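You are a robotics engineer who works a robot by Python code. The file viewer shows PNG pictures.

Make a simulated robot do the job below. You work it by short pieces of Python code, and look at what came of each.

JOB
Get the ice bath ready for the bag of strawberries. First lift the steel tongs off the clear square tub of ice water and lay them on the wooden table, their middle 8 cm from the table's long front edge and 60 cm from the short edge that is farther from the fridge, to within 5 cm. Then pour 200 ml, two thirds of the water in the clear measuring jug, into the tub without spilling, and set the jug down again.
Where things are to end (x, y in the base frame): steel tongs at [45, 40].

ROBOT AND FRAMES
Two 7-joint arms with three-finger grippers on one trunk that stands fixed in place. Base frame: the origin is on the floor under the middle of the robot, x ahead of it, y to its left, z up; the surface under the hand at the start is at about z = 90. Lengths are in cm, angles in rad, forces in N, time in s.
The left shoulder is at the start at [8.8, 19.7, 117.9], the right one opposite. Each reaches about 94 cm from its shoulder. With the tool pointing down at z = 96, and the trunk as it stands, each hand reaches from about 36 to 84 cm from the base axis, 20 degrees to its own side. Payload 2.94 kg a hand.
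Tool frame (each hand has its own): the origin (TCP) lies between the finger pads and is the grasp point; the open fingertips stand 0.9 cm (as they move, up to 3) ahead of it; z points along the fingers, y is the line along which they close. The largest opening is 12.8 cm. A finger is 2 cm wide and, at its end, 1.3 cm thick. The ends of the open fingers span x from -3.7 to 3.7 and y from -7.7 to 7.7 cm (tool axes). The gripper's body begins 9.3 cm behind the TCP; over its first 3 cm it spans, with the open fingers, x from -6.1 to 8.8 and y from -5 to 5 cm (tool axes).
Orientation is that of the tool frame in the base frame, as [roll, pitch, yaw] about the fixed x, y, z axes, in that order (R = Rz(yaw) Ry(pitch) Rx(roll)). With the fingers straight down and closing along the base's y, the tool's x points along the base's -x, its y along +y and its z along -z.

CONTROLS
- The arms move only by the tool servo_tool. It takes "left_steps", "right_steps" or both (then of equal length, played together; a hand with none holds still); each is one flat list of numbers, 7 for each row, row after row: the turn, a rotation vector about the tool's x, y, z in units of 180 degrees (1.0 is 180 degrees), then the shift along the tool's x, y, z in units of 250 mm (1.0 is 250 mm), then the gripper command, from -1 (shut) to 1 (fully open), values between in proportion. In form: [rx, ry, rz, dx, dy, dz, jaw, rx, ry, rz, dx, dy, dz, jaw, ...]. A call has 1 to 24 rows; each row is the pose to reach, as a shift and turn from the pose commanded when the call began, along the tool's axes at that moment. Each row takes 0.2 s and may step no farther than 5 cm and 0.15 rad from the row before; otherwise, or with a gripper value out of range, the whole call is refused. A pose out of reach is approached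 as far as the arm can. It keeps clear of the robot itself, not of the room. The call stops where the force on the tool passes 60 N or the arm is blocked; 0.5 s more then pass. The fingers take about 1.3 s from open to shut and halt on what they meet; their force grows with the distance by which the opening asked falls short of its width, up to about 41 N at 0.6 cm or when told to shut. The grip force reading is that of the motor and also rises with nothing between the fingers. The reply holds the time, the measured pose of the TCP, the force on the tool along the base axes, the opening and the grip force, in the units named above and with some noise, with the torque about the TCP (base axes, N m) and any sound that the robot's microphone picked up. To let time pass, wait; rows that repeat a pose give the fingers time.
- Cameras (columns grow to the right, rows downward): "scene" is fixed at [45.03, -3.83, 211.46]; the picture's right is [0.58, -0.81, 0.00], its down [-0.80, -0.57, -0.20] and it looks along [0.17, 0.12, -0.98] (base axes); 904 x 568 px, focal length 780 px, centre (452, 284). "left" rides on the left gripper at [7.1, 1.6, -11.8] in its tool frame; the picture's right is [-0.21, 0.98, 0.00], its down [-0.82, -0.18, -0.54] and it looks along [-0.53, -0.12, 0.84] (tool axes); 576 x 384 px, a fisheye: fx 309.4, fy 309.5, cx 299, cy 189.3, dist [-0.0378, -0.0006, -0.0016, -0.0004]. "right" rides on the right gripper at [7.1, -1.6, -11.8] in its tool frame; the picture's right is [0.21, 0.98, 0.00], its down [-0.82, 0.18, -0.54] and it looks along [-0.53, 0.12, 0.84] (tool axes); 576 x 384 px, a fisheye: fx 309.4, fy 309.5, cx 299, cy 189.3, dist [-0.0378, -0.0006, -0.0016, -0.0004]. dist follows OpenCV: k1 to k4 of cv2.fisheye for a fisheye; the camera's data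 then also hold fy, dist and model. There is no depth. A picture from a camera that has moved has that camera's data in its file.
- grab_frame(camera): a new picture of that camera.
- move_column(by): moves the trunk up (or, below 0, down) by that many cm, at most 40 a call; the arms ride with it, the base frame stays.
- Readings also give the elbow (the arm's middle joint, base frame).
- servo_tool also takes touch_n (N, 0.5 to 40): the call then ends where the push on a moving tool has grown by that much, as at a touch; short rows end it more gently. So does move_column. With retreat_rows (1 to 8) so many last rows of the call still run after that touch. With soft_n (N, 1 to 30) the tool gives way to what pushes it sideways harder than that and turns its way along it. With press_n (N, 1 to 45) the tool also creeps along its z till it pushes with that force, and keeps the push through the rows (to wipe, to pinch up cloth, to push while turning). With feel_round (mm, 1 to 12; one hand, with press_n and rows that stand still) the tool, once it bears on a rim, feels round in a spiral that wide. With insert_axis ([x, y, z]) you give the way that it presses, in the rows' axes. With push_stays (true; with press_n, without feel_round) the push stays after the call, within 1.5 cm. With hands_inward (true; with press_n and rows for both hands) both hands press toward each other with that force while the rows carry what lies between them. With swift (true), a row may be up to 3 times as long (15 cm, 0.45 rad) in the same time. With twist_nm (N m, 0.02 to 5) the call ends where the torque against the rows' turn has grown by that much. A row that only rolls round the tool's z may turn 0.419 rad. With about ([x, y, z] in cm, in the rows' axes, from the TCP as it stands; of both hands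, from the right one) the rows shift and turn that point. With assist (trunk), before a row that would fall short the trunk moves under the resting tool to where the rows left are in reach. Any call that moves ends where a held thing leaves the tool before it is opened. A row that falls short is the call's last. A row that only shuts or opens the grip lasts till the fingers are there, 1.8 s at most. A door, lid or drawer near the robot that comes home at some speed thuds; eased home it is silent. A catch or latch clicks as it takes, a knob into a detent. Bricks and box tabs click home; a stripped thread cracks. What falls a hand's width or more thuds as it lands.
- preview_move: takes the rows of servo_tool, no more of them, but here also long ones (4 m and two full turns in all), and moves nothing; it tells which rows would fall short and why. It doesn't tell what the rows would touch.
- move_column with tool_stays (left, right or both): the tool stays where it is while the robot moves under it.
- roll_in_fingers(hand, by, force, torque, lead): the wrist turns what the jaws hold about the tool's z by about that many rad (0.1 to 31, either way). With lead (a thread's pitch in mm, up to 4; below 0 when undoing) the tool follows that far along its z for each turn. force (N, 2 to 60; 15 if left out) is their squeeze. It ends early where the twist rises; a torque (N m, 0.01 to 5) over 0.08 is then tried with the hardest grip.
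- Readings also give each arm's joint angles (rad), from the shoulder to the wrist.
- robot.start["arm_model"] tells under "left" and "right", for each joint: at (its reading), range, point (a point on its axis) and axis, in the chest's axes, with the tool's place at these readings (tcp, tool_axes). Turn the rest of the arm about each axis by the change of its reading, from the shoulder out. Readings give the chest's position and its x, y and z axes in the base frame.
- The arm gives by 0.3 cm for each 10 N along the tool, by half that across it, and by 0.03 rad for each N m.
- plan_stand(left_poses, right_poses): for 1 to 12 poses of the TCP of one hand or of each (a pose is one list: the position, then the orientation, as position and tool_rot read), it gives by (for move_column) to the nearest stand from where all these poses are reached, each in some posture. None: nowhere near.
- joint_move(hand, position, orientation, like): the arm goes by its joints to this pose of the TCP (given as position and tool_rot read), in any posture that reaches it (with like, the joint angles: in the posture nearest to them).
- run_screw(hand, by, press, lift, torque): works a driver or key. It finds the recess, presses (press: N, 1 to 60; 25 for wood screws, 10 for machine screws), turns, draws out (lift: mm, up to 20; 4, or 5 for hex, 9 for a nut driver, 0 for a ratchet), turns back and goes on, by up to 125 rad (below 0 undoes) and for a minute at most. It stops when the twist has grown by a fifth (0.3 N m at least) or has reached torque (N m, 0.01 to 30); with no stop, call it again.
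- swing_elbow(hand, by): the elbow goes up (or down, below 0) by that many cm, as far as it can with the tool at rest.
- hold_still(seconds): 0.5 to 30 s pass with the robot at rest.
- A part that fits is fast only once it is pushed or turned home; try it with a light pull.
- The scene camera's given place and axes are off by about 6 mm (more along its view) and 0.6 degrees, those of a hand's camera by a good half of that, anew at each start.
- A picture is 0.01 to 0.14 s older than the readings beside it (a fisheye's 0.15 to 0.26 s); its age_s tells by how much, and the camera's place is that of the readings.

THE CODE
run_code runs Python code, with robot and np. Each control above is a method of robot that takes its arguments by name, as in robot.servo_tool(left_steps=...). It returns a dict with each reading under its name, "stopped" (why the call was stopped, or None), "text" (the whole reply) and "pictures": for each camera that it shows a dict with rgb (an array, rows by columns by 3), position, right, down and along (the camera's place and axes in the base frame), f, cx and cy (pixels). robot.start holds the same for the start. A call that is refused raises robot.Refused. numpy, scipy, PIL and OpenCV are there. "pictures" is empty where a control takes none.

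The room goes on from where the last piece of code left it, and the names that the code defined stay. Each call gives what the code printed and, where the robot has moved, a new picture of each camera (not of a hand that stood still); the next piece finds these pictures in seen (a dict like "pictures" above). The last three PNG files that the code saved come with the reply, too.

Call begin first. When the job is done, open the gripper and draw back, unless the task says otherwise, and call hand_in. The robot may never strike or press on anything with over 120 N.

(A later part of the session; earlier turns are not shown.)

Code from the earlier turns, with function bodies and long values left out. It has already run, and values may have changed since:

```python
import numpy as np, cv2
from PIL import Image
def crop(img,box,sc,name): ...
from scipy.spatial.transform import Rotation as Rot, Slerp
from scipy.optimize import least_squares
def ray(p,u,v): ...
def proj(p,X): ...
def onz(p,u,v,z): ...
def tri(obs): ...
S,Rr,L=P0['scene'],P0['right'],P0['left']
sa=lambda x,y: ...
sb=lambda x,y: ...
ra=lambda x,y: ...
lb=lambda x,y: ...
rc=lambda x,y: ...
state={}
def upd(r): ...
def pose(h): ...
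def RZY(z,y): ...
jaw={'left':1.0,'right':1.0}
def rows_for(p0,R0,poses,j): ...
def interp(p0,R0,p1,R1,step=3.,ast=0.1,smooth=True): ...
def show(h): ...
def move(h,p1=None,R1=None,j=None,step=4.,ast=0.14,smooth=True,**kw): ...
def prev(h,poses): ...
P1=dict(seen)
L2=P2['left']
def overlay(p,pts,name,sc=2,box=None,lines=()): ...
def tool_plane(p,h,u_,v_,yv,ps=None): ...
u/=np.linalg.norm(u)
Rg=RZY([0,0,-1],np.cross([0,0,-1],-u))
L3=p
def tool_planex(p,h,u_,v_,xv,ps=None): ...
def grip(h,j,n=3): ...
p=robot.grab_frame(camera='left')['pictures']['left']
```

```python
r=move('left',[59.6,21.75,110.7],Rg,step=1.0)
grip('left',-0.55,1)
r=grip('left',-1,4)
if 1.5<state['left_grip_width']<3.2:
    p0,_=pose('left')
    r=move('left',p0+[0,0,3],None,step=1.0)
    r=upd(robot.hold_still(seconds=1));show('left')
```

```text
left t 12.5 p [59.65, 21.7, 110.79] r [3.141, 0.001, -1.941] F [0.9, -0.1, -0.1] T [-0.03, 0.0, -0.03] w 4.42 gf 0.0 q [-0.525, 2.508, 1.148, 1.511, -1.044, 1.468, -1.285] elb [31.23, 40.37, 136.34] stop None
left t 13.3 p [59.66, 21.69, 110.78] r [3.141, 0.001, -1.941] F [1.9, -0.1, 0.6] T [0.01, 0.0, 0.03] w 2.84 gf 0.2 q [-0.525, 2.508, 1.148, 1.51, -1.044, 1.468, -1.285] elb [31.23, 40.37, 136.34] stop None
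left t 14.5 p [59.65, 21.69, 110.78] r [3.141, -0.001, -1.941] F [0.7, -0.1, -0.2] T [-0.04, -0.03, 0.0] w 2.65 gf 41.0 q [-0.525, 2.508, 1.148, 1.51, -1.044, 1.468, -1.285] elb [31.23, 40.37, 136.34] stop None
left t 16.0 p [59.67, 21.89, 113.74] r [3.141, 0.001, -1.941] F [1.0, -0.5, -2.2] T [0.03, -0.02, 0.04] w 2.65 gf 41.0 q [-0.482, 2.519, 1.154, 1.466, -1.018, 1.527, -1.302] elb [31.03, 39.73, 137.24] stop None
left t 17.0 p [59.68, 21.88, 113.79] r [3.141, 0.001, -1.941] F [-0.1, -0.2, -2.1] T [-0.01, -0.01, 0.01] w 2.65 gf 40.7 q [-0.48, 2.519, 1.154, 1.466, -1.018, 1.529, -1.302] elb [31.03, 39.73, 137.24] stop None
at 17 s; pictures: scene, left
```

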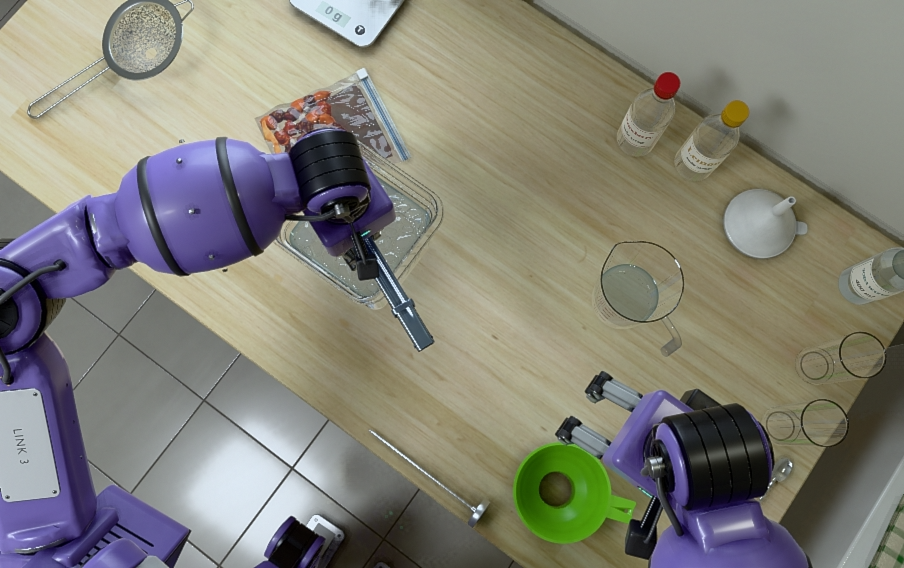

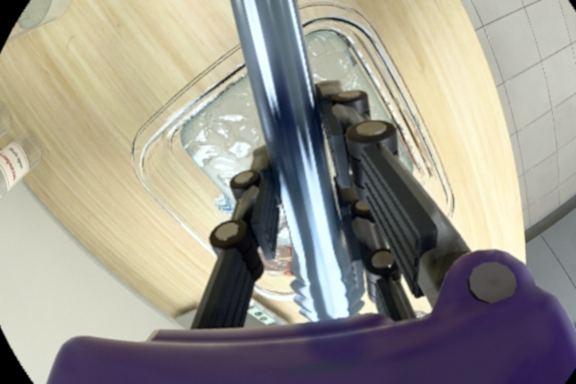

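```python
Rp=RZY([0,0,-1],[-1,0,0])
prev('left',[([59.6,21.9,117],Rg),([44.8,41.4,117],Rp),([44.8,41.4,92.5],Rp)])
r=move('left',[59.6,21.9,117],Rg,step=2.0)
r=move('left',[44.8,41.4,117],Rp,step=3.0)
r=move('left',[44.8,41.4,104],Rp,step=3.0)
```

```text
every row is in reach
left t 17.9 p [59.46, 21.88, 116.98] r [3.141, 0.001, -1.941] F [-0.4, 0.6, -1.8] T [0.01, -0.03, -0.02] w 2.65 gf 40.6 q [-0.435, 2.531, 1.159, 1.415, -0.991, 1.593, -1.319] elb [30.71, 39.1, 138.33] stop None
left t 20.8 p [44.88, 41.17, 116.97] r [-3.139, -0.004, -1.57] F [-0.4, -0.6, -2.1] T [-0.01, -0.03, -0.02] w 2.65 gf 41.1 q [-0.187, 1.89, 1.11, 1.787, -1.197, 1.874, -1.079] elb [15.58, 53.7, 129.52] stop None
left t 22.7 p [44.87, 41.54, 103.97] r [3.139, -0.002, -1.57] F [-1.2, -0.8, -2.2] T [0.08, 0.03, 0.0] w 2.65 gf 40.6 q [-0.319, 1.82, 0.911, 1.943, -1.328, 1.564, -1.08] elb [13.5, 54.89, 127.5] stop None
at 23 s; pictures: scene, left
```

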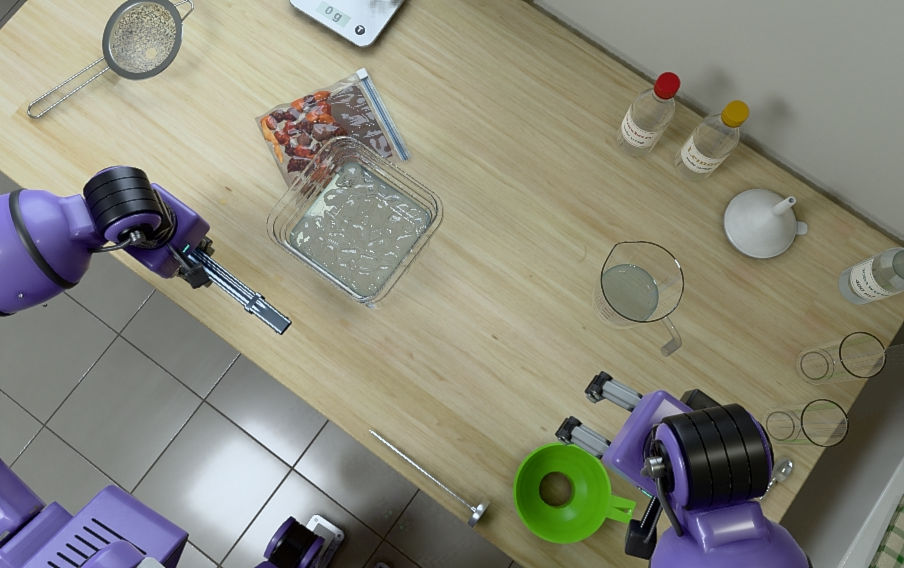

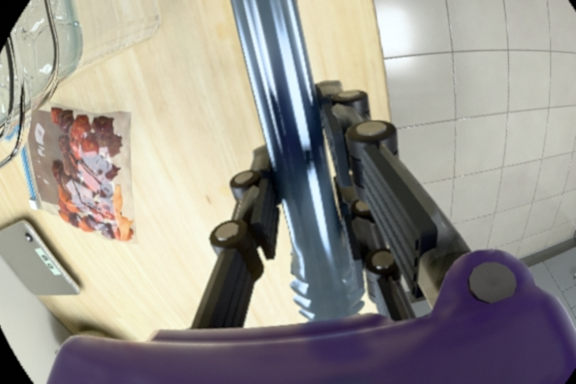

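```python
print('edge',onz(seen['left'],375,5,90),onz(seen['left'],386,100,90))
r=move('left',[44.9,41.4,95.5],Rp,step=2.0,touch_n=6)
if not r['stopped']:
    r=move('left',[44.9,41.4,91.8],Rp,step=0.25,smooth=False,touch_n=4)
r=upd(robot.hold_still(seconds=1));show('left')
```

```text
edge [36.93531893 34.59052993 90.        ] [37.25851227 43.14195811 90.        ]
left t 26.5 p [44.73, 41.5, 95.59] r [3.139, -0.002, -1.57] F [0.2, -0.1, -1.9] T [0.01, -0.01, 0.03] w 2.65 gf 41.0 q [-0.4, 1.866, 0.731, 1.977, -1.4, 1.302, -1.068] elb [14.69, 54.35, 127.73] stop None
STOP time_s: 29.5
left_position: [45.02, 41.37, 92.97]
left_tool_rot: [-3.137, 0.008, -1.569]
left_ft_force: [0.0, 0.2, -1.9]
left_torque: [0.06, 0.0, 0.02]
left_grip_width: 2.65
left_gripper_force: 40.4
left_joint angles: [-0.429, 1.904, 0.674, 1.977, -1.421, 1.204, -1.054]
left_elbow: [15.7, 53.88, 128.36]
right_position: [55.93, -20.01, 127.92]
right_tool_rot: [-3.141, -0.001, -3.142]
right_ft_force: [-0.8, 0.3, 0.2]
right_torque: [0.04, -0.04, 0.0]
right_grip_width: 12.8
right_gripper_force: 0.0
right_joint angles: [2.615, 1.316, -1.541, 1.524, -1.063, 1.897, -2.321]
right_elbow: [32.32, -41.11, 139.67]
left joints allow a turn about the tool's z of: [1.92, -4.014]
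trunk travel left (down, up): [-40.3, 14.4]
chest position: [5.6, 0.03, 119.47]
chest axes: [[0.8774, 0.0, -0.4798], [0.0, 1.0, -0.0001], [0.4798, 0.0001, 0.8774]]
stopped in row 13 (left hand): the force on the tool changed by as much as was asked; the commanded pose now lies on the row's line, as far along as the tool got
left t 29.5 p [45.02, 41.37, 92.97] r [-3.137, 0.008, -1.569] F [0.0, 0.2, -1.9] T [0.06, 0.0, 0.02] w 2.65 gf 40.4 q [-0.429, 1.904, 0.674, 1.977, -1.421, 1.204, -1.054] elb [15.7, 53.88, 128.36] stop stopped in row 13 (left hand): the force on the tool changed by as much as was asked; the commanded pose now lies on the row's line, as far along as the tool got
left t 30.5 p [45.03, 41.37, 92.94] r [-3.137, 0.008, -1.569] F [0.6, -0.1, -1.2] T [0.06, -0.01, 0.0] w 2.65 gf 40.8 q [-0.429, 1.904, 0.672, 1.977, -1.421, 1.203, -1.054] elb [15.82, 53.83, 128.27] stop None
at 31 s; pictures: scene, left
```

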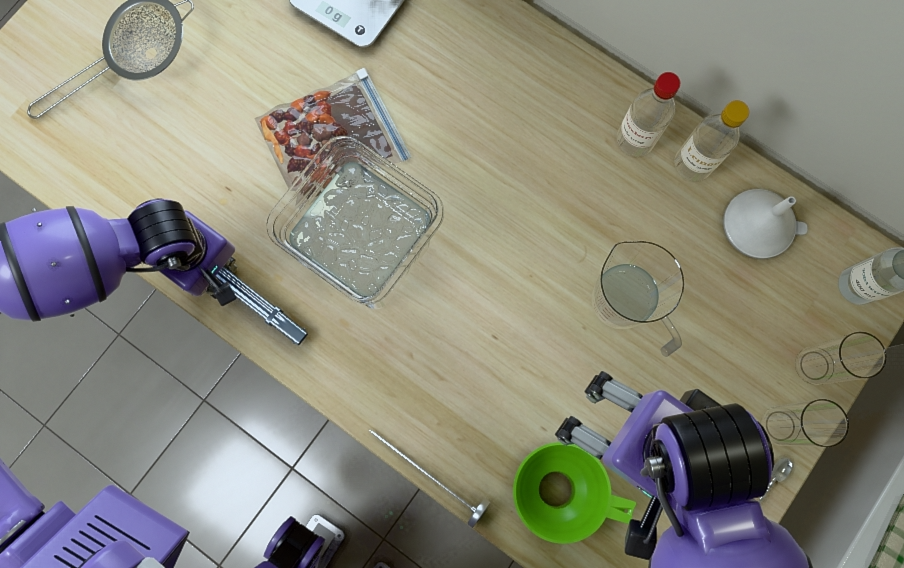

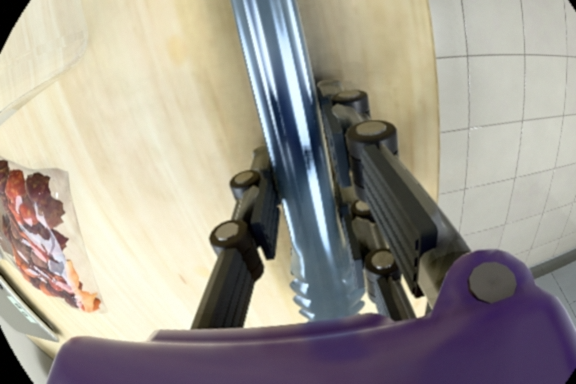

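```python
grip('left',-0.55,2)
grip('left',-0.25,2)
p0,_=pose('left')
r=move('left',p0+[0,0,4],None,step=1.5)
r=move('left',[44,46,118],Rp,step=3.5)
```

```text
left t 31.5 p [45.03, 41.37, 92.96] r [-3.137, 0.004, -1.569] F [0.4, -0.2, 1.4] T [0.02, 0.03, 0.03] w 2.91 gf 0.1 q [-0.429, 1.904, 0.672, 1.976, -1.419, 1.203, -1.056] elb [16.02, 53.96, 128.35] stop None
left t 32.5 p [45.02, 41.37, 92.96] r [-3.137, 0.004, -1.569] F [0.2, 0.3, -0.3] T [0.01, 0.03, 0.01] w 4.8 gf 0.0 q [-0.429, 1.904, 0.672, 1.976, -1.419, 1.203, -1.056] elb [15.45, 54.16, 128.46] stop None
left t 33.6 p [44.81, 41.24, 97.01] r [-3.135, 0.005, -1.568] F [-0.2, 0.3, 0.3] T [-0.02, 0.0, 0.02] w 4.8 gf 0.1 q [-0.36, 1.847, 0.742, 1.986, -1.401, 1.351, -1.059] elb [14.27, 54.5, 127.64] stop None
left t 36.0 p [44.27, 46.24, 118.04] r [3.139, 0.001, -1.572] F [-0.1, -0.1, 0.4] T [-0.01, -0.03, -0.01] w 4.8 gf 0.0 q [-0.086, 1.836, 1.033, 1.695, -1.264, 1.96, -1.21] elb [14.58, 54.23, 128.57] stop None
at 36 s; pictures: scene, left
```

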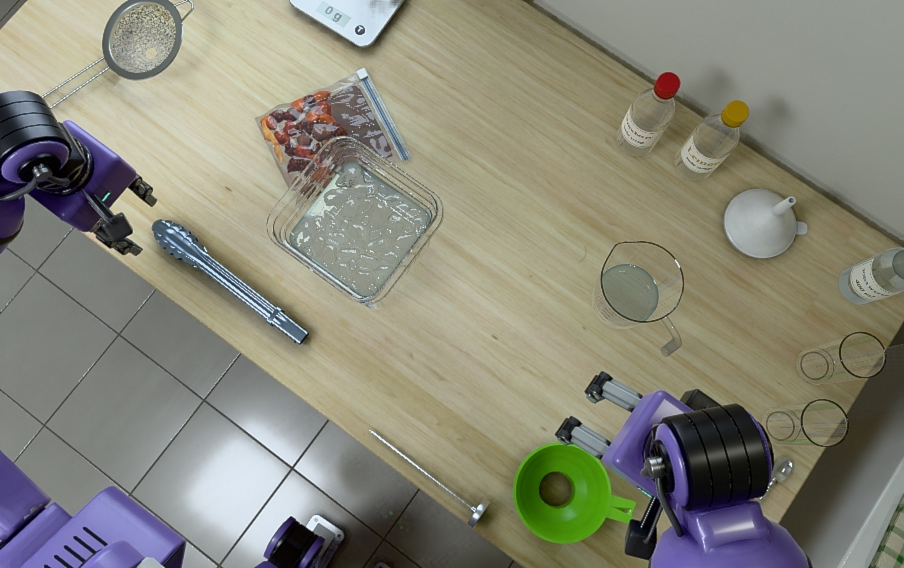

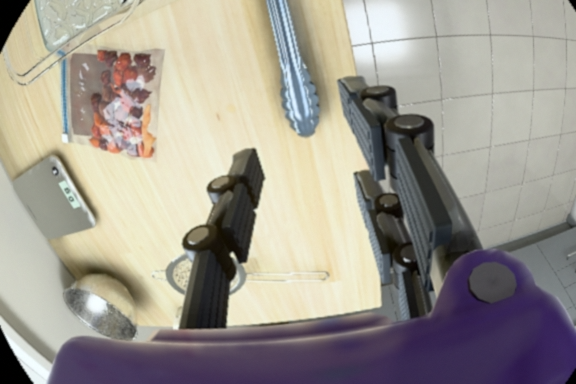

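```python
S4=seen['scene']
a=onz(S4,155,223,91.5);b=onz(S4,305,339,91.5);print(a,b,(a+b)/2,'table corner',onz(seen['left'],381,305,90))
rim=[(250,420),(255,480),(285,555),(340,615),(410,655),(490,670),(570,665),(650,632),(705,570),(735,500),(742,430),(728,360),(690,295),(630,235),(560,200)]
def circ(P):
    P=np.array(P)[:,:2];A=np.c_[2*P,np.ones(len(P))];x=np.linalg.lstsq(A,(P**2).sum(1),rcond=None)[0]
    r=np.sqrt(x[2]+x[0]**2+x[1]**2);return x[:2].round(2),round(r,2),np.abs(np.linalg.norm(P-x[:2],axis=1)-r).max().round(2)
rimR=[(225,440),(235,385),(280,342),(350,326),(420,335),(480,353),(540,395),(578,460),(245,505),(300,565),(380,605),(440,617)]
for z in (104,105,106):
    print(z,circ([onz(*sb(*q),z) for q in rim]),circ([onz(*rc(*q),z) for q in rimR]), onz(*sb(340,205),z))
crop(P1['right']['rgb'],(240,150,380,280),7,'a.png')
```

```text
[45.91779932 55.0882597  91.5       ] [45.09242911 24.17962121 91.5       ] [45.50511422 39.63394045 91.5       ] table corner [36.7174367 98.7557501 90.       ]
104 (array([ 79.16, -12.39]), np.float64(5.81), np.float64(0.08)) (array([ 79.83, -12.29]), np.float64(5.91), np.float64(0.16)) [ 81.59847578  -6.4720105  104.        ]
105 (array([ 78.84, -12.31]), np.float64(5.75), np.float64(0.08)) (array([ 78.92, -12.09]), np.float64(5.79), np.float64(0.16)) [ 81.25817729  -6.44742451 105.        ]
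106 (array([ 78.52, -12.23]), np.float64(5.7), np.float64(0.08)) (array([ 78.  , -11.88]), np.float64(5.67), np.float64(0.16)) [ 80.9178788   -6.42283852 106.        ]
at 36 s; pictures: a.png
```

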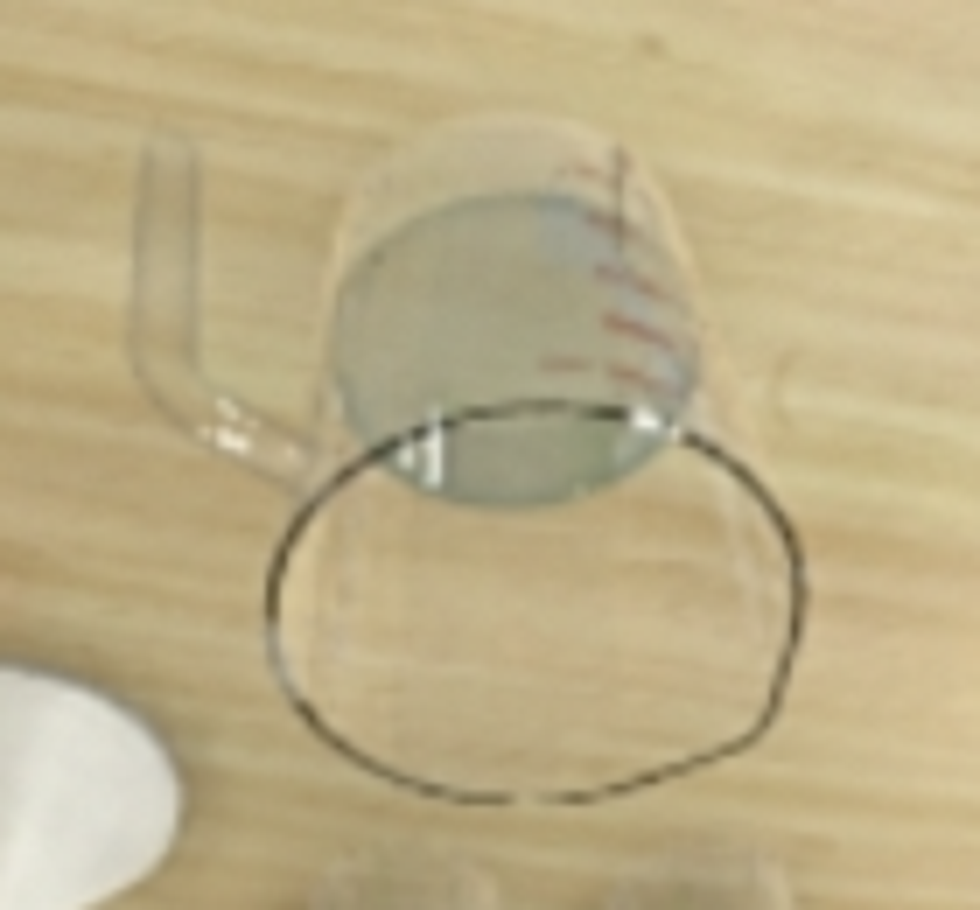

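```python
d=np.array([0.38,0.925,0]);d/=np.linalg.norm(d);n=np.array([d[1],-d[0],0]);up=np.array([0,0,1.])
C=np.array([78.85,-12.2,90])
for nm,q,z in [('glass1 top',(825,423),103),('glass1 bot',(781,427),90),('glass2 top',(862,355),103),('glass2 bot',(815,363),90),('spoon',(783,468),91),('spoon2',(716,565),91),('funnel w',(762,222),90),('yellow',(693,165),90),('red',(637,140),90)]:
    print(nm,onz(S4,*q,z).round(1))
print(tri([(S4,825,423),(P1['right'],134,245)]))
a=np.radians(40)
Rv=RZY(n*np.cos(a)-up*np.sin(a),d)
pv=C-n*11-d*3+up*12
print(pv)
prev('right',[(pv+[0,0,10],Rv),(pv,Rv)])
```

```text
glass1 top [ 77.3 -43.5 103. ]
glass1 bot [ 76.8 -43.1  90. ]
glass2 top [ 88.4 -43.  103. ]
glass2 bot [ 88.3 -42.4  90. ]
spoon [ 71.4 -46.1  91. ]
spoon2 [ 53.7 -45.2  91. ]
funnel w [103.1 -23.9  90. ]
yellow [104.9  -9.7  90. ]
red [103.2   0.2  90. ]
(array([ 72.93, -35.99, 118.82]), [1.69, 1.69])
[ 67.53514143 -10.79501756 102.        ]
every row is in reach
at 36 s; pictures: scene
```

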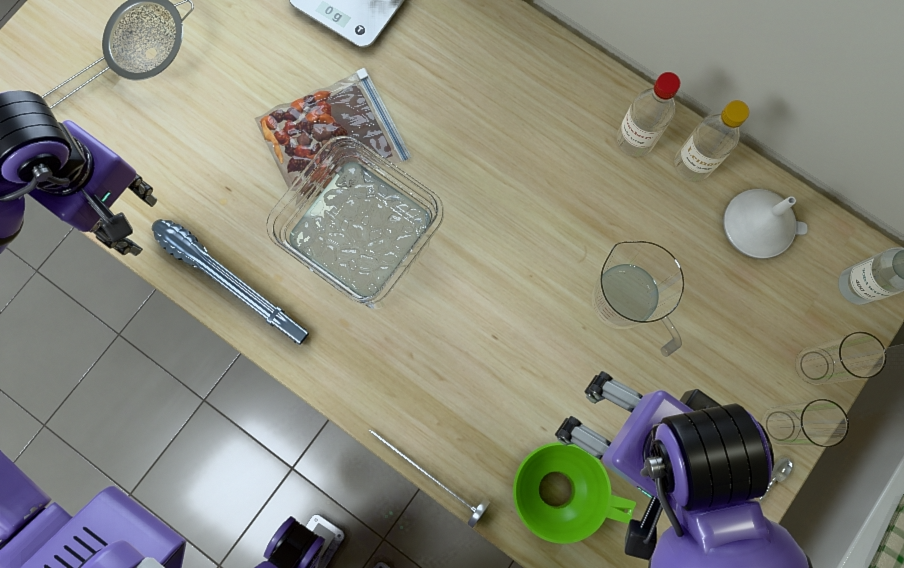

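```python
r=move('right',pv+[-2,0,12],Rv)
r=move('right',pv-n*1,Rv,step=3)
r=upd(robot.hold_still(seconds=0.5))
V1=robot.grab_frame(camera='right')['pictures']['right']
Image.fromarray(V1['rgb'][::-1,::-1]).resize((1440,960),Image.BICUBIC).save('a.png')
```

```text
right t 38.7 p [65.66, -10.84, 114.23] r [3.138, 0.876, 2.749] F [0.1, -1.0, 0.5] T [-0.01, 0.02, 0.01] w 12.8 gf 0.1 q [2.485, 1.101, -1.744, 2.042, -2.044, 1.522, -1.258] elb [38.59, -35.16, 137.05] stop None
right t 40.6 p [66.55, -10.34, 101.89] r [3.138, 0.874, 2.75] F [-0.1, 0.1, -0.8] T [-0.03, 0.0, 0.01] w 12.8 gf 0.0 q [2.3, 0.997, -1.843, 2.032, -2.258, 1.463, -1.075] elb [41.99, -33.28, 130.97] stop None
at 41 s; pictures: scene, right, a.png
```

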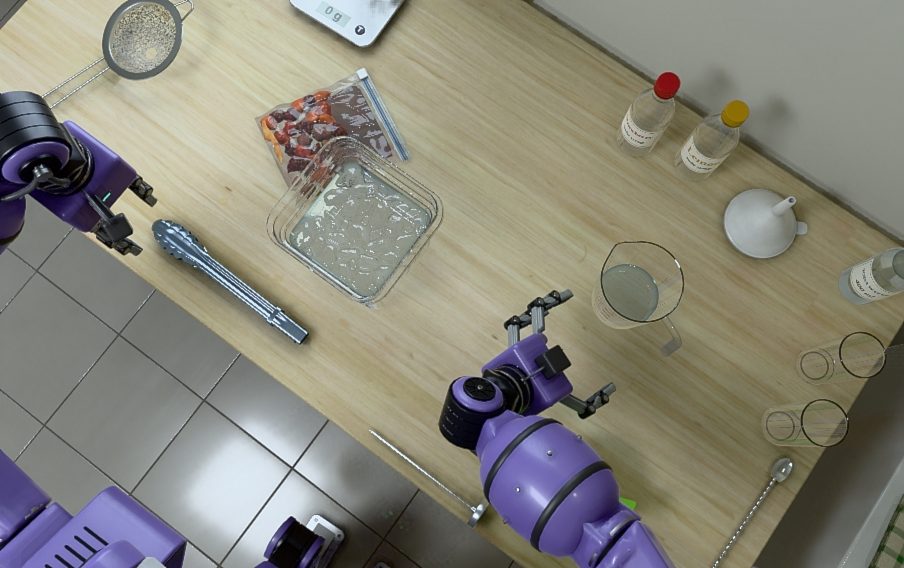

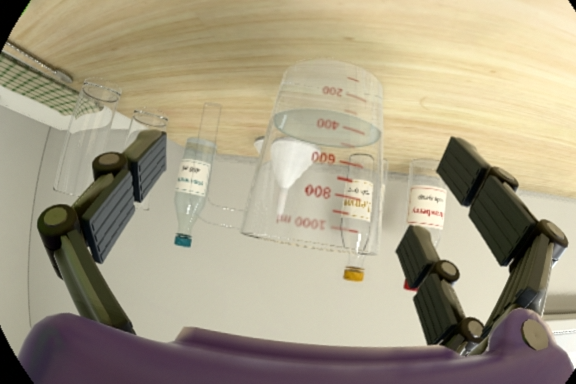

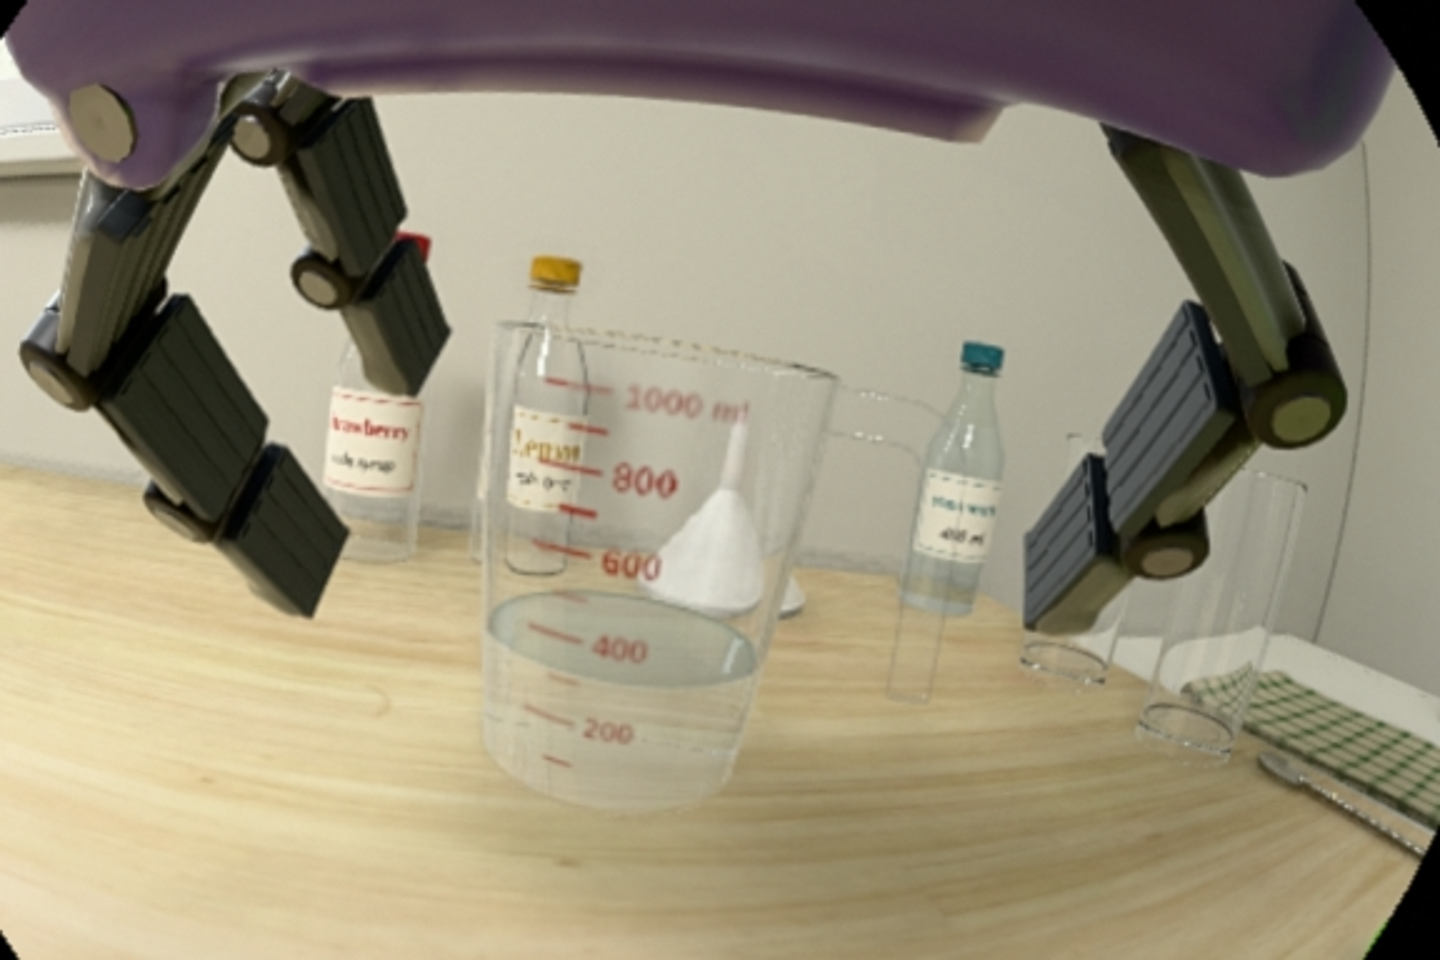

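```python
def avg(cam,k=6):
    ps=[robot.grab_frame(camera=cam)['pictures'][cam] for _ in range(k)]
    p=dict(ps[-1]);p['rgb']=np.mean([q['rgb'].astype(float) for q in ps],0).round().astype(np.uint8)
    for key in('position','right','down','along'): p[key]=np.mean([q[key] for q in ps],0)
    return p
def rect(p,O,ex,ey,xr,yr,ppc=50,name=None,grid=True,gain=1.0):
    xs=np.arange(xr[0],xr[1],1/ppc);ys=np.arange(yr[1],yr[0],-1/ppc)
    X,Y=np.meshgrid(xs,ys);P=O+X[...,None]*ex+Y[...,None]*ey
    q=proj(p,P.reshape(-1,3)).reshape(*X.shape,2).astype(np.float32)-0.5
    im=cv2.remap(p['rgb'],q[...,0],q[...,1],cv2.INTER_CUBIC)
    if gain!=1:
        b=cv2.GaussianBlur(im.astype(np.float32),(0,0),25);im=np.clip(b+(im-b)*gain,0,255).astype(np.uint8)
    if grid:
        for x in range(int(np.ceil(xr[0])),int(xr[1])+1):
            for y in range(int(np.ceil(yr[0])),int(yr[1])+1):
                cv2.circle(im,(int((x-xr[0])*ppc),int((yr[1]-y)*ppc)),1 if (x%5 or y%5) else 3,(0,0,255),-1)
    if name: Image.fromarray(im).save(name)
    return im
V1=avg('right')
rect(V1,C,-d,up,(-8,13),(-3,17),50,'a.png',gain=2)
rect(S4,C+up*15.1,-d,n,(-8,13),(-8,8),50,'b.png',gain=2);
```

```text
at 41 s; pictures: a.png, b.png
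```

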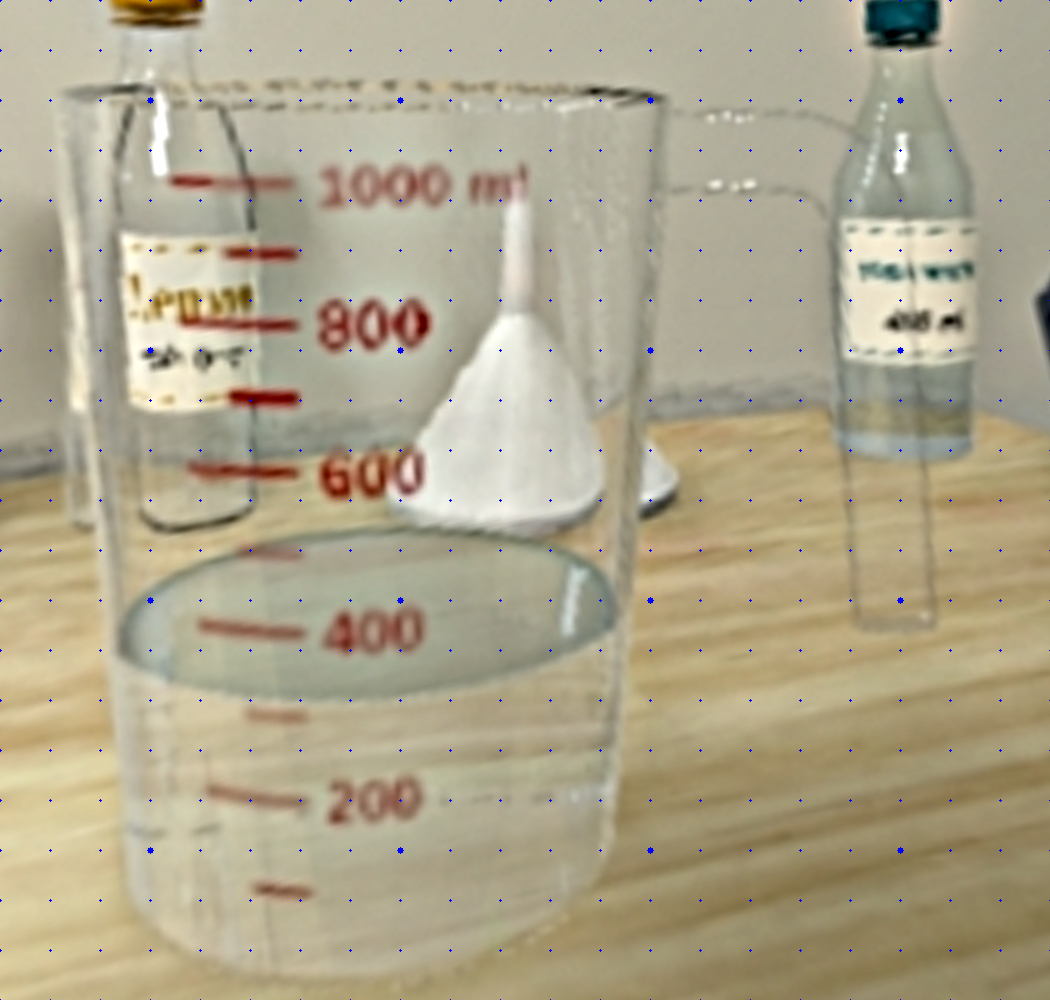

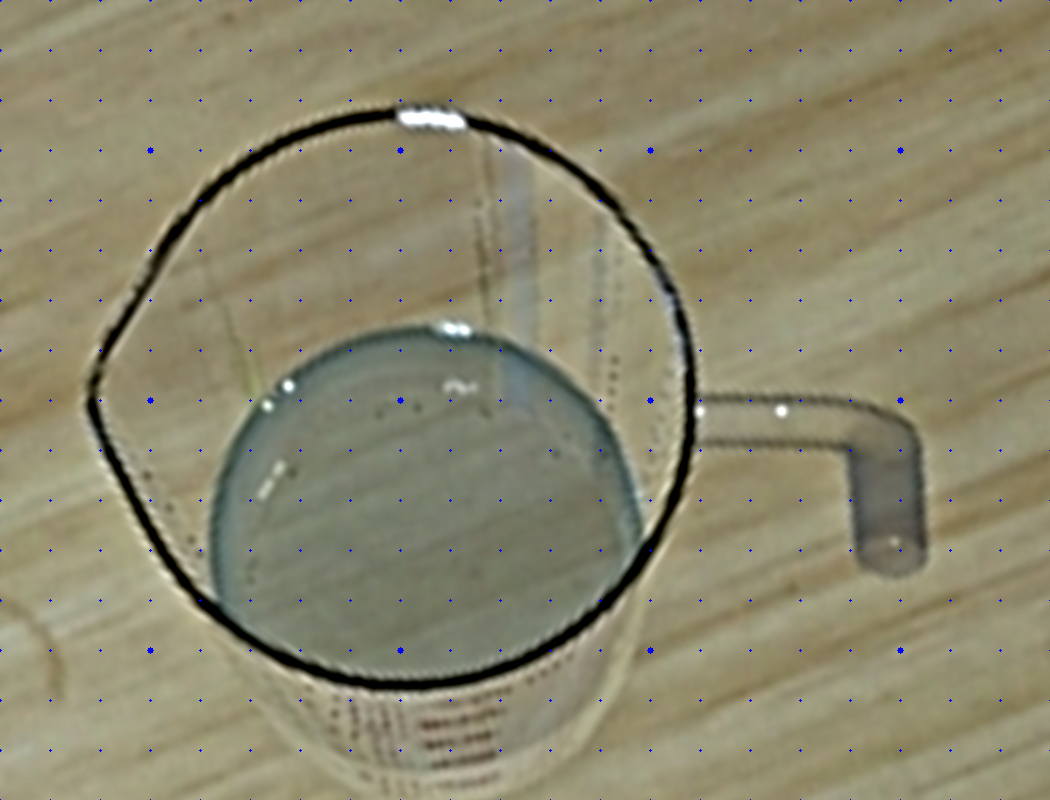

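```python
C1=C+0.55*d
# marks: right ends in the rectified picture
mk={1000:(292,184),900:(298,253),800:(297,325),700:(298,398),600:(297,472),500:(300,553),400:(302,634),300:(305,717),200:(306,802),100:(312,893),'water':(300,698)}
def rout(h): return 4.7+(5.8-4.7)*h/15.1
def on_cone(o,Q,Cc,rf=rout):
    dd=Q-o;dd/=np.linalg.norm(dd)
    ts=np.linspace(5,60,11001);P=o+ts[:,None]*dd
    f=np.linalg.norm((P-Cc)[:,:2],axis=1)-rf(P[:,2]-90);i=np.argmax(f<0);return P[i]
hm={}
for k,(x,y) in mk.items():
    Q=C-d*(x/50-8)+up*(17-y/50);P=on_cone(V1['position'],Q,C1);hm[k]=P[2]-90
print({k:round(v,2) for k,v in hm.items()})
vs=np.arange(100,1001,100);hs=np.array([hm[v] for v in vs])
def vol(h,x): 
    r0,k,h0=x;hh=h-h0;return np.pi*hh*(r0**2+r0*k*hh+(k*hh)**2/3)
f=least_squares(lambda x:vol(hs,x)-vs,[4.5,0.07,0.3]);print(f.x,f.fun.round(1),vol(hm['water'],f.x))
r0,kk,h0=f.x
def remain(th,head=0,sp=0.5,Hh=15.1):
    g=np.arange(-6,6,0.05)+0.025;hz=np.arange(h0,Hh,0.05)+0.025
    X,Z=np.meshgrid(g,hz);Rr_=r0+kk*(Z-h0);W=2*np.sqrt(np.clip(Rr_**2-X**2,0,None))
    lx=r0+kk*(Hh-h0)+sp;t=np.radians(th)
    e=(Z-Hh)*np.cos(t)-(X-lx)*np.sin(t)
    return (W*(e<head)).sum()*0.0025
for th in range(56,84,2): print(th,[round(remain(th,hd,sp)) for hd,sp in((0,.5),(0.2,.5),(0,0),(0.2,0))])
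al=np.radians(20)
def Rtool(dd,ang):
    nn=np.array([dd[1],-dd[0],0]);return RZY(dd*np.cos(ang)-up*np.sin(ang),nn)
Rh=Rtool(d,al)
G=C-d*9.7+up*8.8
prev('right',[([62,-14,120],Rv),([62,-22,122],Rtool(d,np.pi/2)),(G-d*8+up*16,Rtool(d,np.radians(40))),(G-Rh.apply([0,0,7]),Rh),(G,Rh),(G+up*18,Rh),([56,8,118],Rtool(d,al+0.5)),([58,14,123],Rtool(d,al+1.0)),([59,17,127],Rtool(d,al+1.4))])
```

```text
{1000: np.float64(13.49), 900: np.float64(12.41), 800: np.float64(11.27), 700: np.float64(10.11), 600: np.float64(8.92), 500: np.float64(7.61), 400: np.float64(6.28), 300: np.float64(4.91), 200: np.float64(3.49), 100: np.float64(1.96), 'water': np.float64(5.23)}
[4.38014499 0.08043501 0.34464012] [ 0.3  1.  -0.9 -1.6 -1.2  2.6  0.5 -0.2  0.4 -0.8] 321.419348492156
56 [418, 445, 474, 502]
58 [373, 399, 431, 458]
60 [329, 355, 386, 414]
62 [286, 311, 343, 370]
64 [246, 270, 301, 328]
66 [207, 230, 261, 286]
68 [170, 192, 222, 247]
70 [136, 156, 185, 209]
72 [105, 123, 151, 173]
74 [77, 93, 119, 140]
76 [51, 66, 89, 109]
78 [30, 42, 63, 80]
80 [13, 22, 39, 55]
82 [2, 7, 20, 33]
right hand would fall short: row 9 (row 9: joint 6 at its end (1 is at the shoulder); short by 0.3 cm and 0.017 rad; the last pose is in reach with the trunk moved by 5.0 cm; with assist the robot looks for a place from which the rows are in reach)
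at 41 s; pictures: scene
```

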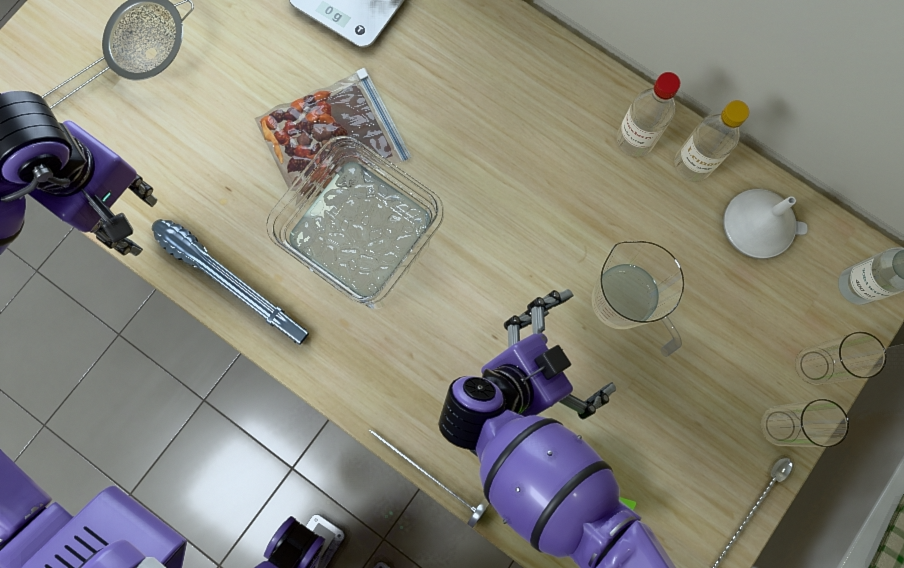

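```python
V1pose=pose('right')
r=move('right',[63,-11,112],Rv,step=3)
r=upd(robot.move_column(by=10));print(r['text'])
prev('right',[([62,-22,122],Rtool(d,np.pi/2)),(G-d*8+up*16,Rtool(d,np.radians(40))),(G-Rh.apply([0,0,7]),Rh),(G,Rh),(G+up*18,Rh),([56,8,118],Rtool(d,al+0.5)),([58,14,123],Rtool(d,al+1.0)),([59,17,127],Rtool(d,al+1.4)),([60,20,129],Rtool(d,al+1.5))])
```

```text
right t 42.6 p [62.86, -10.95, 111.94] r [-3.136, 0.867, 2.759] F [-0.1, 0.3, 0.9] T [0.02, -0.04, 0.0] w 12.8 gf 0.2 q [2.447, 1.107, -1.749, 2.138, -2.073, 1.555, -1.176] elb [38.95, -35.62, 137.11] stop None
time_s: 44.3
left_position: [44.19, 46.14, 127.82]
left_tool_rot: [3.139, 0.001, -1.572]
left_ft_force: [0.4, 0.2, 0.5]
left_torque: [0.01, 0.03, 0.02]
left_grip_width: 4.8
left_gripper_force: 0.1
left_joint angles: [0.11, 2.089, 0.309, 1.62, -1.063, 1.644, -1.346]
left_elbow: [11.17, 51.01, 147.73]
right_position: [62.94, -11.01, 121.82]
right_tool_rot: [-3.135, 0.868, 2.756]
right_ft_force: [0.3, -0.7, -0.1]
right_torque: [-0.01, 0.05, 0.03]
right_grip_width: 12.8
right_gripper_force: 0.1
right_joint angles: [1.963, 1.019, -1.459, 2.009, -2.194, 1.634, -1.325]
right_elbow: [37.07, -36.28, 141.58]
trunk travel left (down, up): [-50.7, 4.0]
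chest position: [1.79, 0.03, 130.46]
chest axes: [[0.9613, -0.0001, -0.2755], [0.0, 1.0, -0.0003], [0.2755, 0.0002, 0.9613]]
right hand would fall short: row 9 (row 9: the arm is stretched; short by 3.5 cm and 0.087 rad; no clear posture reaches the last pose from here; it does with the tool turned by [0.489, -0.192, 0.0] rad about the base axes; with assist the robot looks for a place from which the rows are in reach)
at 44 s; pictures: scene, right, left
```

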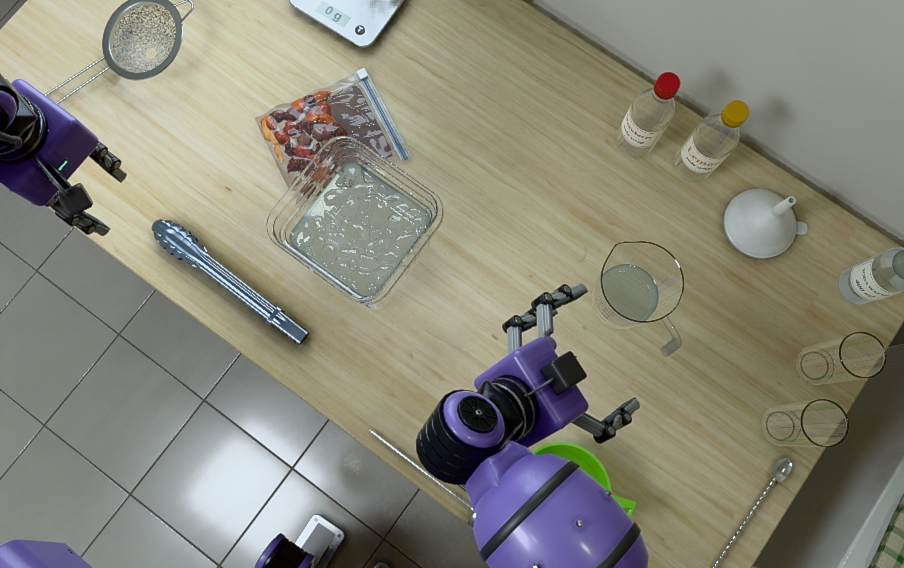

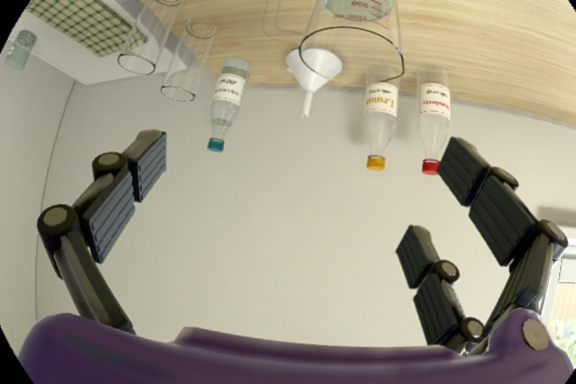

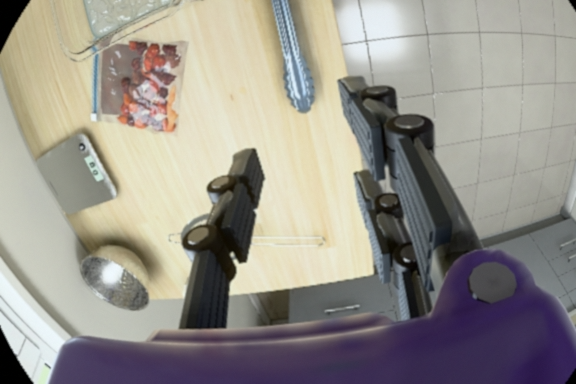

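```python
V2=seen['right']
va=lambda x,y:(V1,576-x/2.5,384-y/2.5)
print('glass1 top',tri([(S4,825,423),(V2,136,66)]),'glass2 top',tri([(S4,862,355),(V2,177,94)]))
print('glass1 bot',tri([(S4,781,427),va(1187,738)]),onz(*va(1187,738),90))
for z in (104,105,106): print(z,onz(S4,825,423,z),onz(S4,801,423,z),onz(S4,849,423,z),onz(V2,136,66,z))
print('funnel rim',[onz(S4,*q,98).round(1) for q in [(563,492),(514,492),(612,492)]],tri([(S4,563,492),(Rr,189,75)]))
def pour_pose(lip,th,dd,al,off=(16.55,6.3)):
    t=np.radians(th);a,b=off
    return np.array(lip,float)-dd*(a*np.cos(t)+b*np.sin(t))-up*(b*np.cos(t)-a*np.sin(t)),Rtool(dd,al+t)
for aa in (15,20,25):
    al=np.radians(aa);Rh=Rtool(d,al);print(aa)
    prev('right',[([62,-22,122],Rtool(d,np.pi/2)),(G-d*8+up*16,Rtool(d,np.radians(40))),(G-Rh.apply([0,0,7]),Rh),(G,Rh),(G+up*20,Rh),pour_pose([61,22.5,120],40,d,al),pour_pose([61,22.5,113],60,d,al),pour_pose([61,22.5,111],76,d,al),pour_pose([61,22.5,111],80,d,al)])
```

```text
glass1 top (array([ 76.89, -42.69, 104.95]), [0.18, 0.18]) glass2 top (array([ 87.83, -42.3 , 104.75]), [0.13, 0.13])
glass1 bot (array([ 76.73, -42.87,  90.49]), [0.13, 0.13]) [ 77.6907459  -44.12914798  90.        ]
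104 [ 77.02598089 -43.14830776 104.        ] [ 75.13296323 -40.50003628 104.        ] [ 78.91899855 -45.79657924 104.        ] [ 78.39081236 -44.36337624 104.        ]
105 [ 76.72823307 -42.78241991 105.        ] [ 74.85283143 -40.15879269 105.        ] [ 78.60363471 -45.40604714 105.        ] [ 76.97177174 -42.49620743 105.        ]
106 [ 76.43048525 -42.41653207 106.        ] [ 74.57269963 -39.8175491  106.        ] [ 78.28827087 -45.01551504 106.        ] [ 75.55273113 -40.62903862 106.        ]
funnel rim [array([ 49.1, -20.2,  98. ]), array([ 45. , -14.5,  98. ]), array([ 53.1, -25.8,  98. ])] (array([ 49.1 , -20.28,  97.  ]), [0.02, 0.02])
15
every row is in reach
20
every row is in reach
25
every row is in reach
at 44 s; pictures: scene
```

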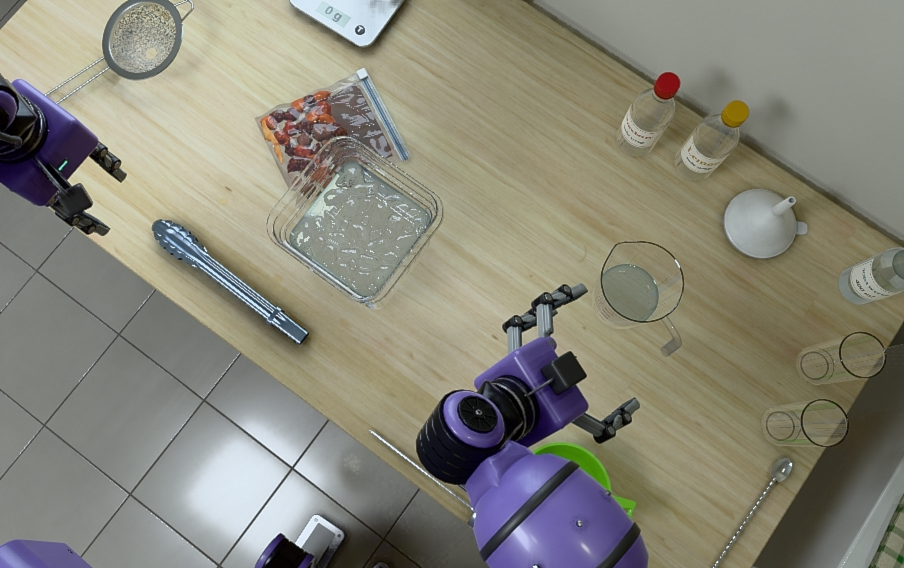

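```python
ps3=(np.array([59.69,21.82,114.94]),Rot.from_euler('xyz',[3.141,-0.007,-1.935]))
for q,xv in [((405,502),1),((385,590),1),((375,612),1),((345,785),1),((541,298),3.7),((565,348),3.7),((598,468),3.7)]:
    print(tool_planex(L3,'left',160+q[0]/3.5,q[1]/3.5,xv,ps3))
al=np.radians(22);Rh=Rtool(d,al)
r=move('right',[62,-22,124],Rtool(d,np.radians(80)),j=-0.2)
r=move('right',G-d*4+up*16,Rtool(d,np.radians(25)))
```

```text
[ 1.   -1.11  2.74]
[ 1.   -1.19  0.08]
[ 1.   -1.28 -0.44]
[ 1.   -1.29 -3.77]
[3.7  1.46 2.37]
[ 3.7   1.61 -0.19]
[ 3.7   1.64 -3.74]
right t 48.8 p [61.89, -22.01, 124.14] r [-3.14, -0.175, 1.182] F [0.5, -0.3, 0.2] T [-0.01, 0.0, -0.04] w 5.1 gf 0.1 q [1.765, 1.21, -1.077, 1.436, -1.342, 1.679, -0.51] elb [32.82, -42.95, 138.89] stop None
right t 51.4 p [73.85, -24.9, 114.96] r [3.139, -1.134, 1.186] F [-0.6, -0.3, 1.0] T [0.02, -0.01, 0.02] w 5.1 gf 0.0 q [1.229, 1.061, -0.667, 0.951, -0.826, 1.19, -1.3] elb [32.02, -44.12, 123.56] stop None
at 51 s; pictures: scene, right
```

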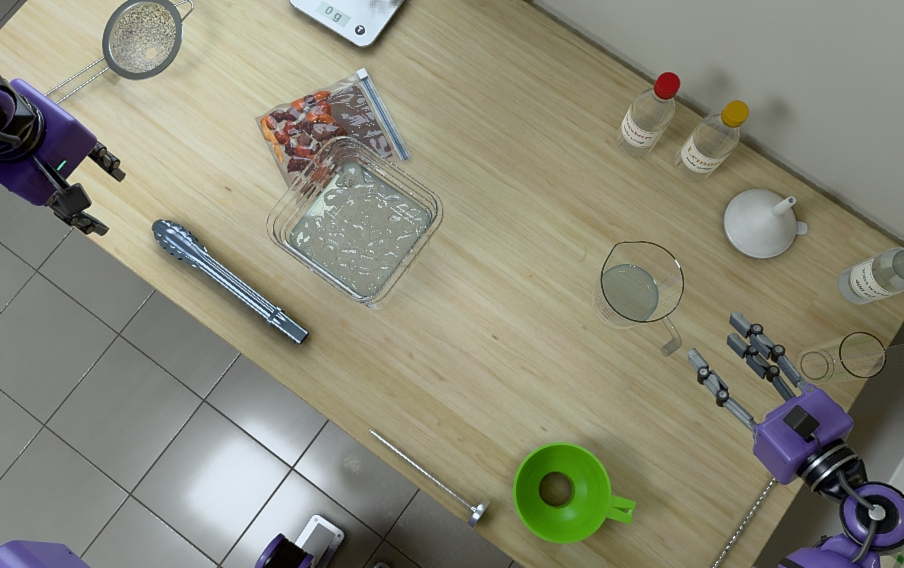

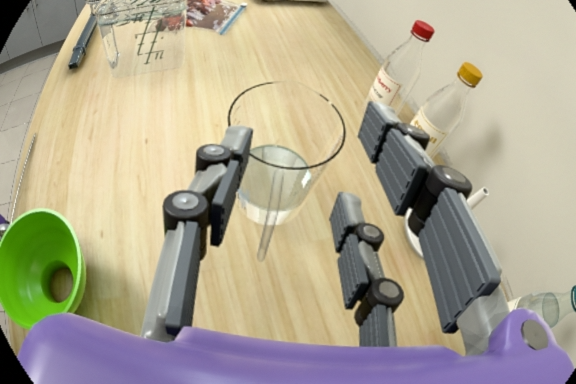

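```python
V3=avg('right')
crop(V3['rgb'],(210,65,370,275),5,'a.png')
def jugpts(Cc,dd,uu=up):
    nn=np.cross(dd,uu)
    pts=[Cc+uu*15.1+5.75*(dd*np.cos(t)+nn*np.sin(t)) for t in np.linspace(0,2*np.pi,36,endpoint=False)]
    pts+=[Cc+4.7*(dd*np.cos(t)+nn*np.sin(t)) for t in np.linspace(0,2*np.pi,24,endpoint=False)]
    pts+=[Cc+uu*15.1+dd*6.3]+[Cc-dd*(10.45-0.045*(h-4.4))+uu*h for h in np.arange(4.4,13,1)]
    return np.array(pts)
overlay(V3,jugpts(C1,d),'b.png',5,(210,65,370,275))
```

```text
at 51 s; pictures: a.png, b.png
```

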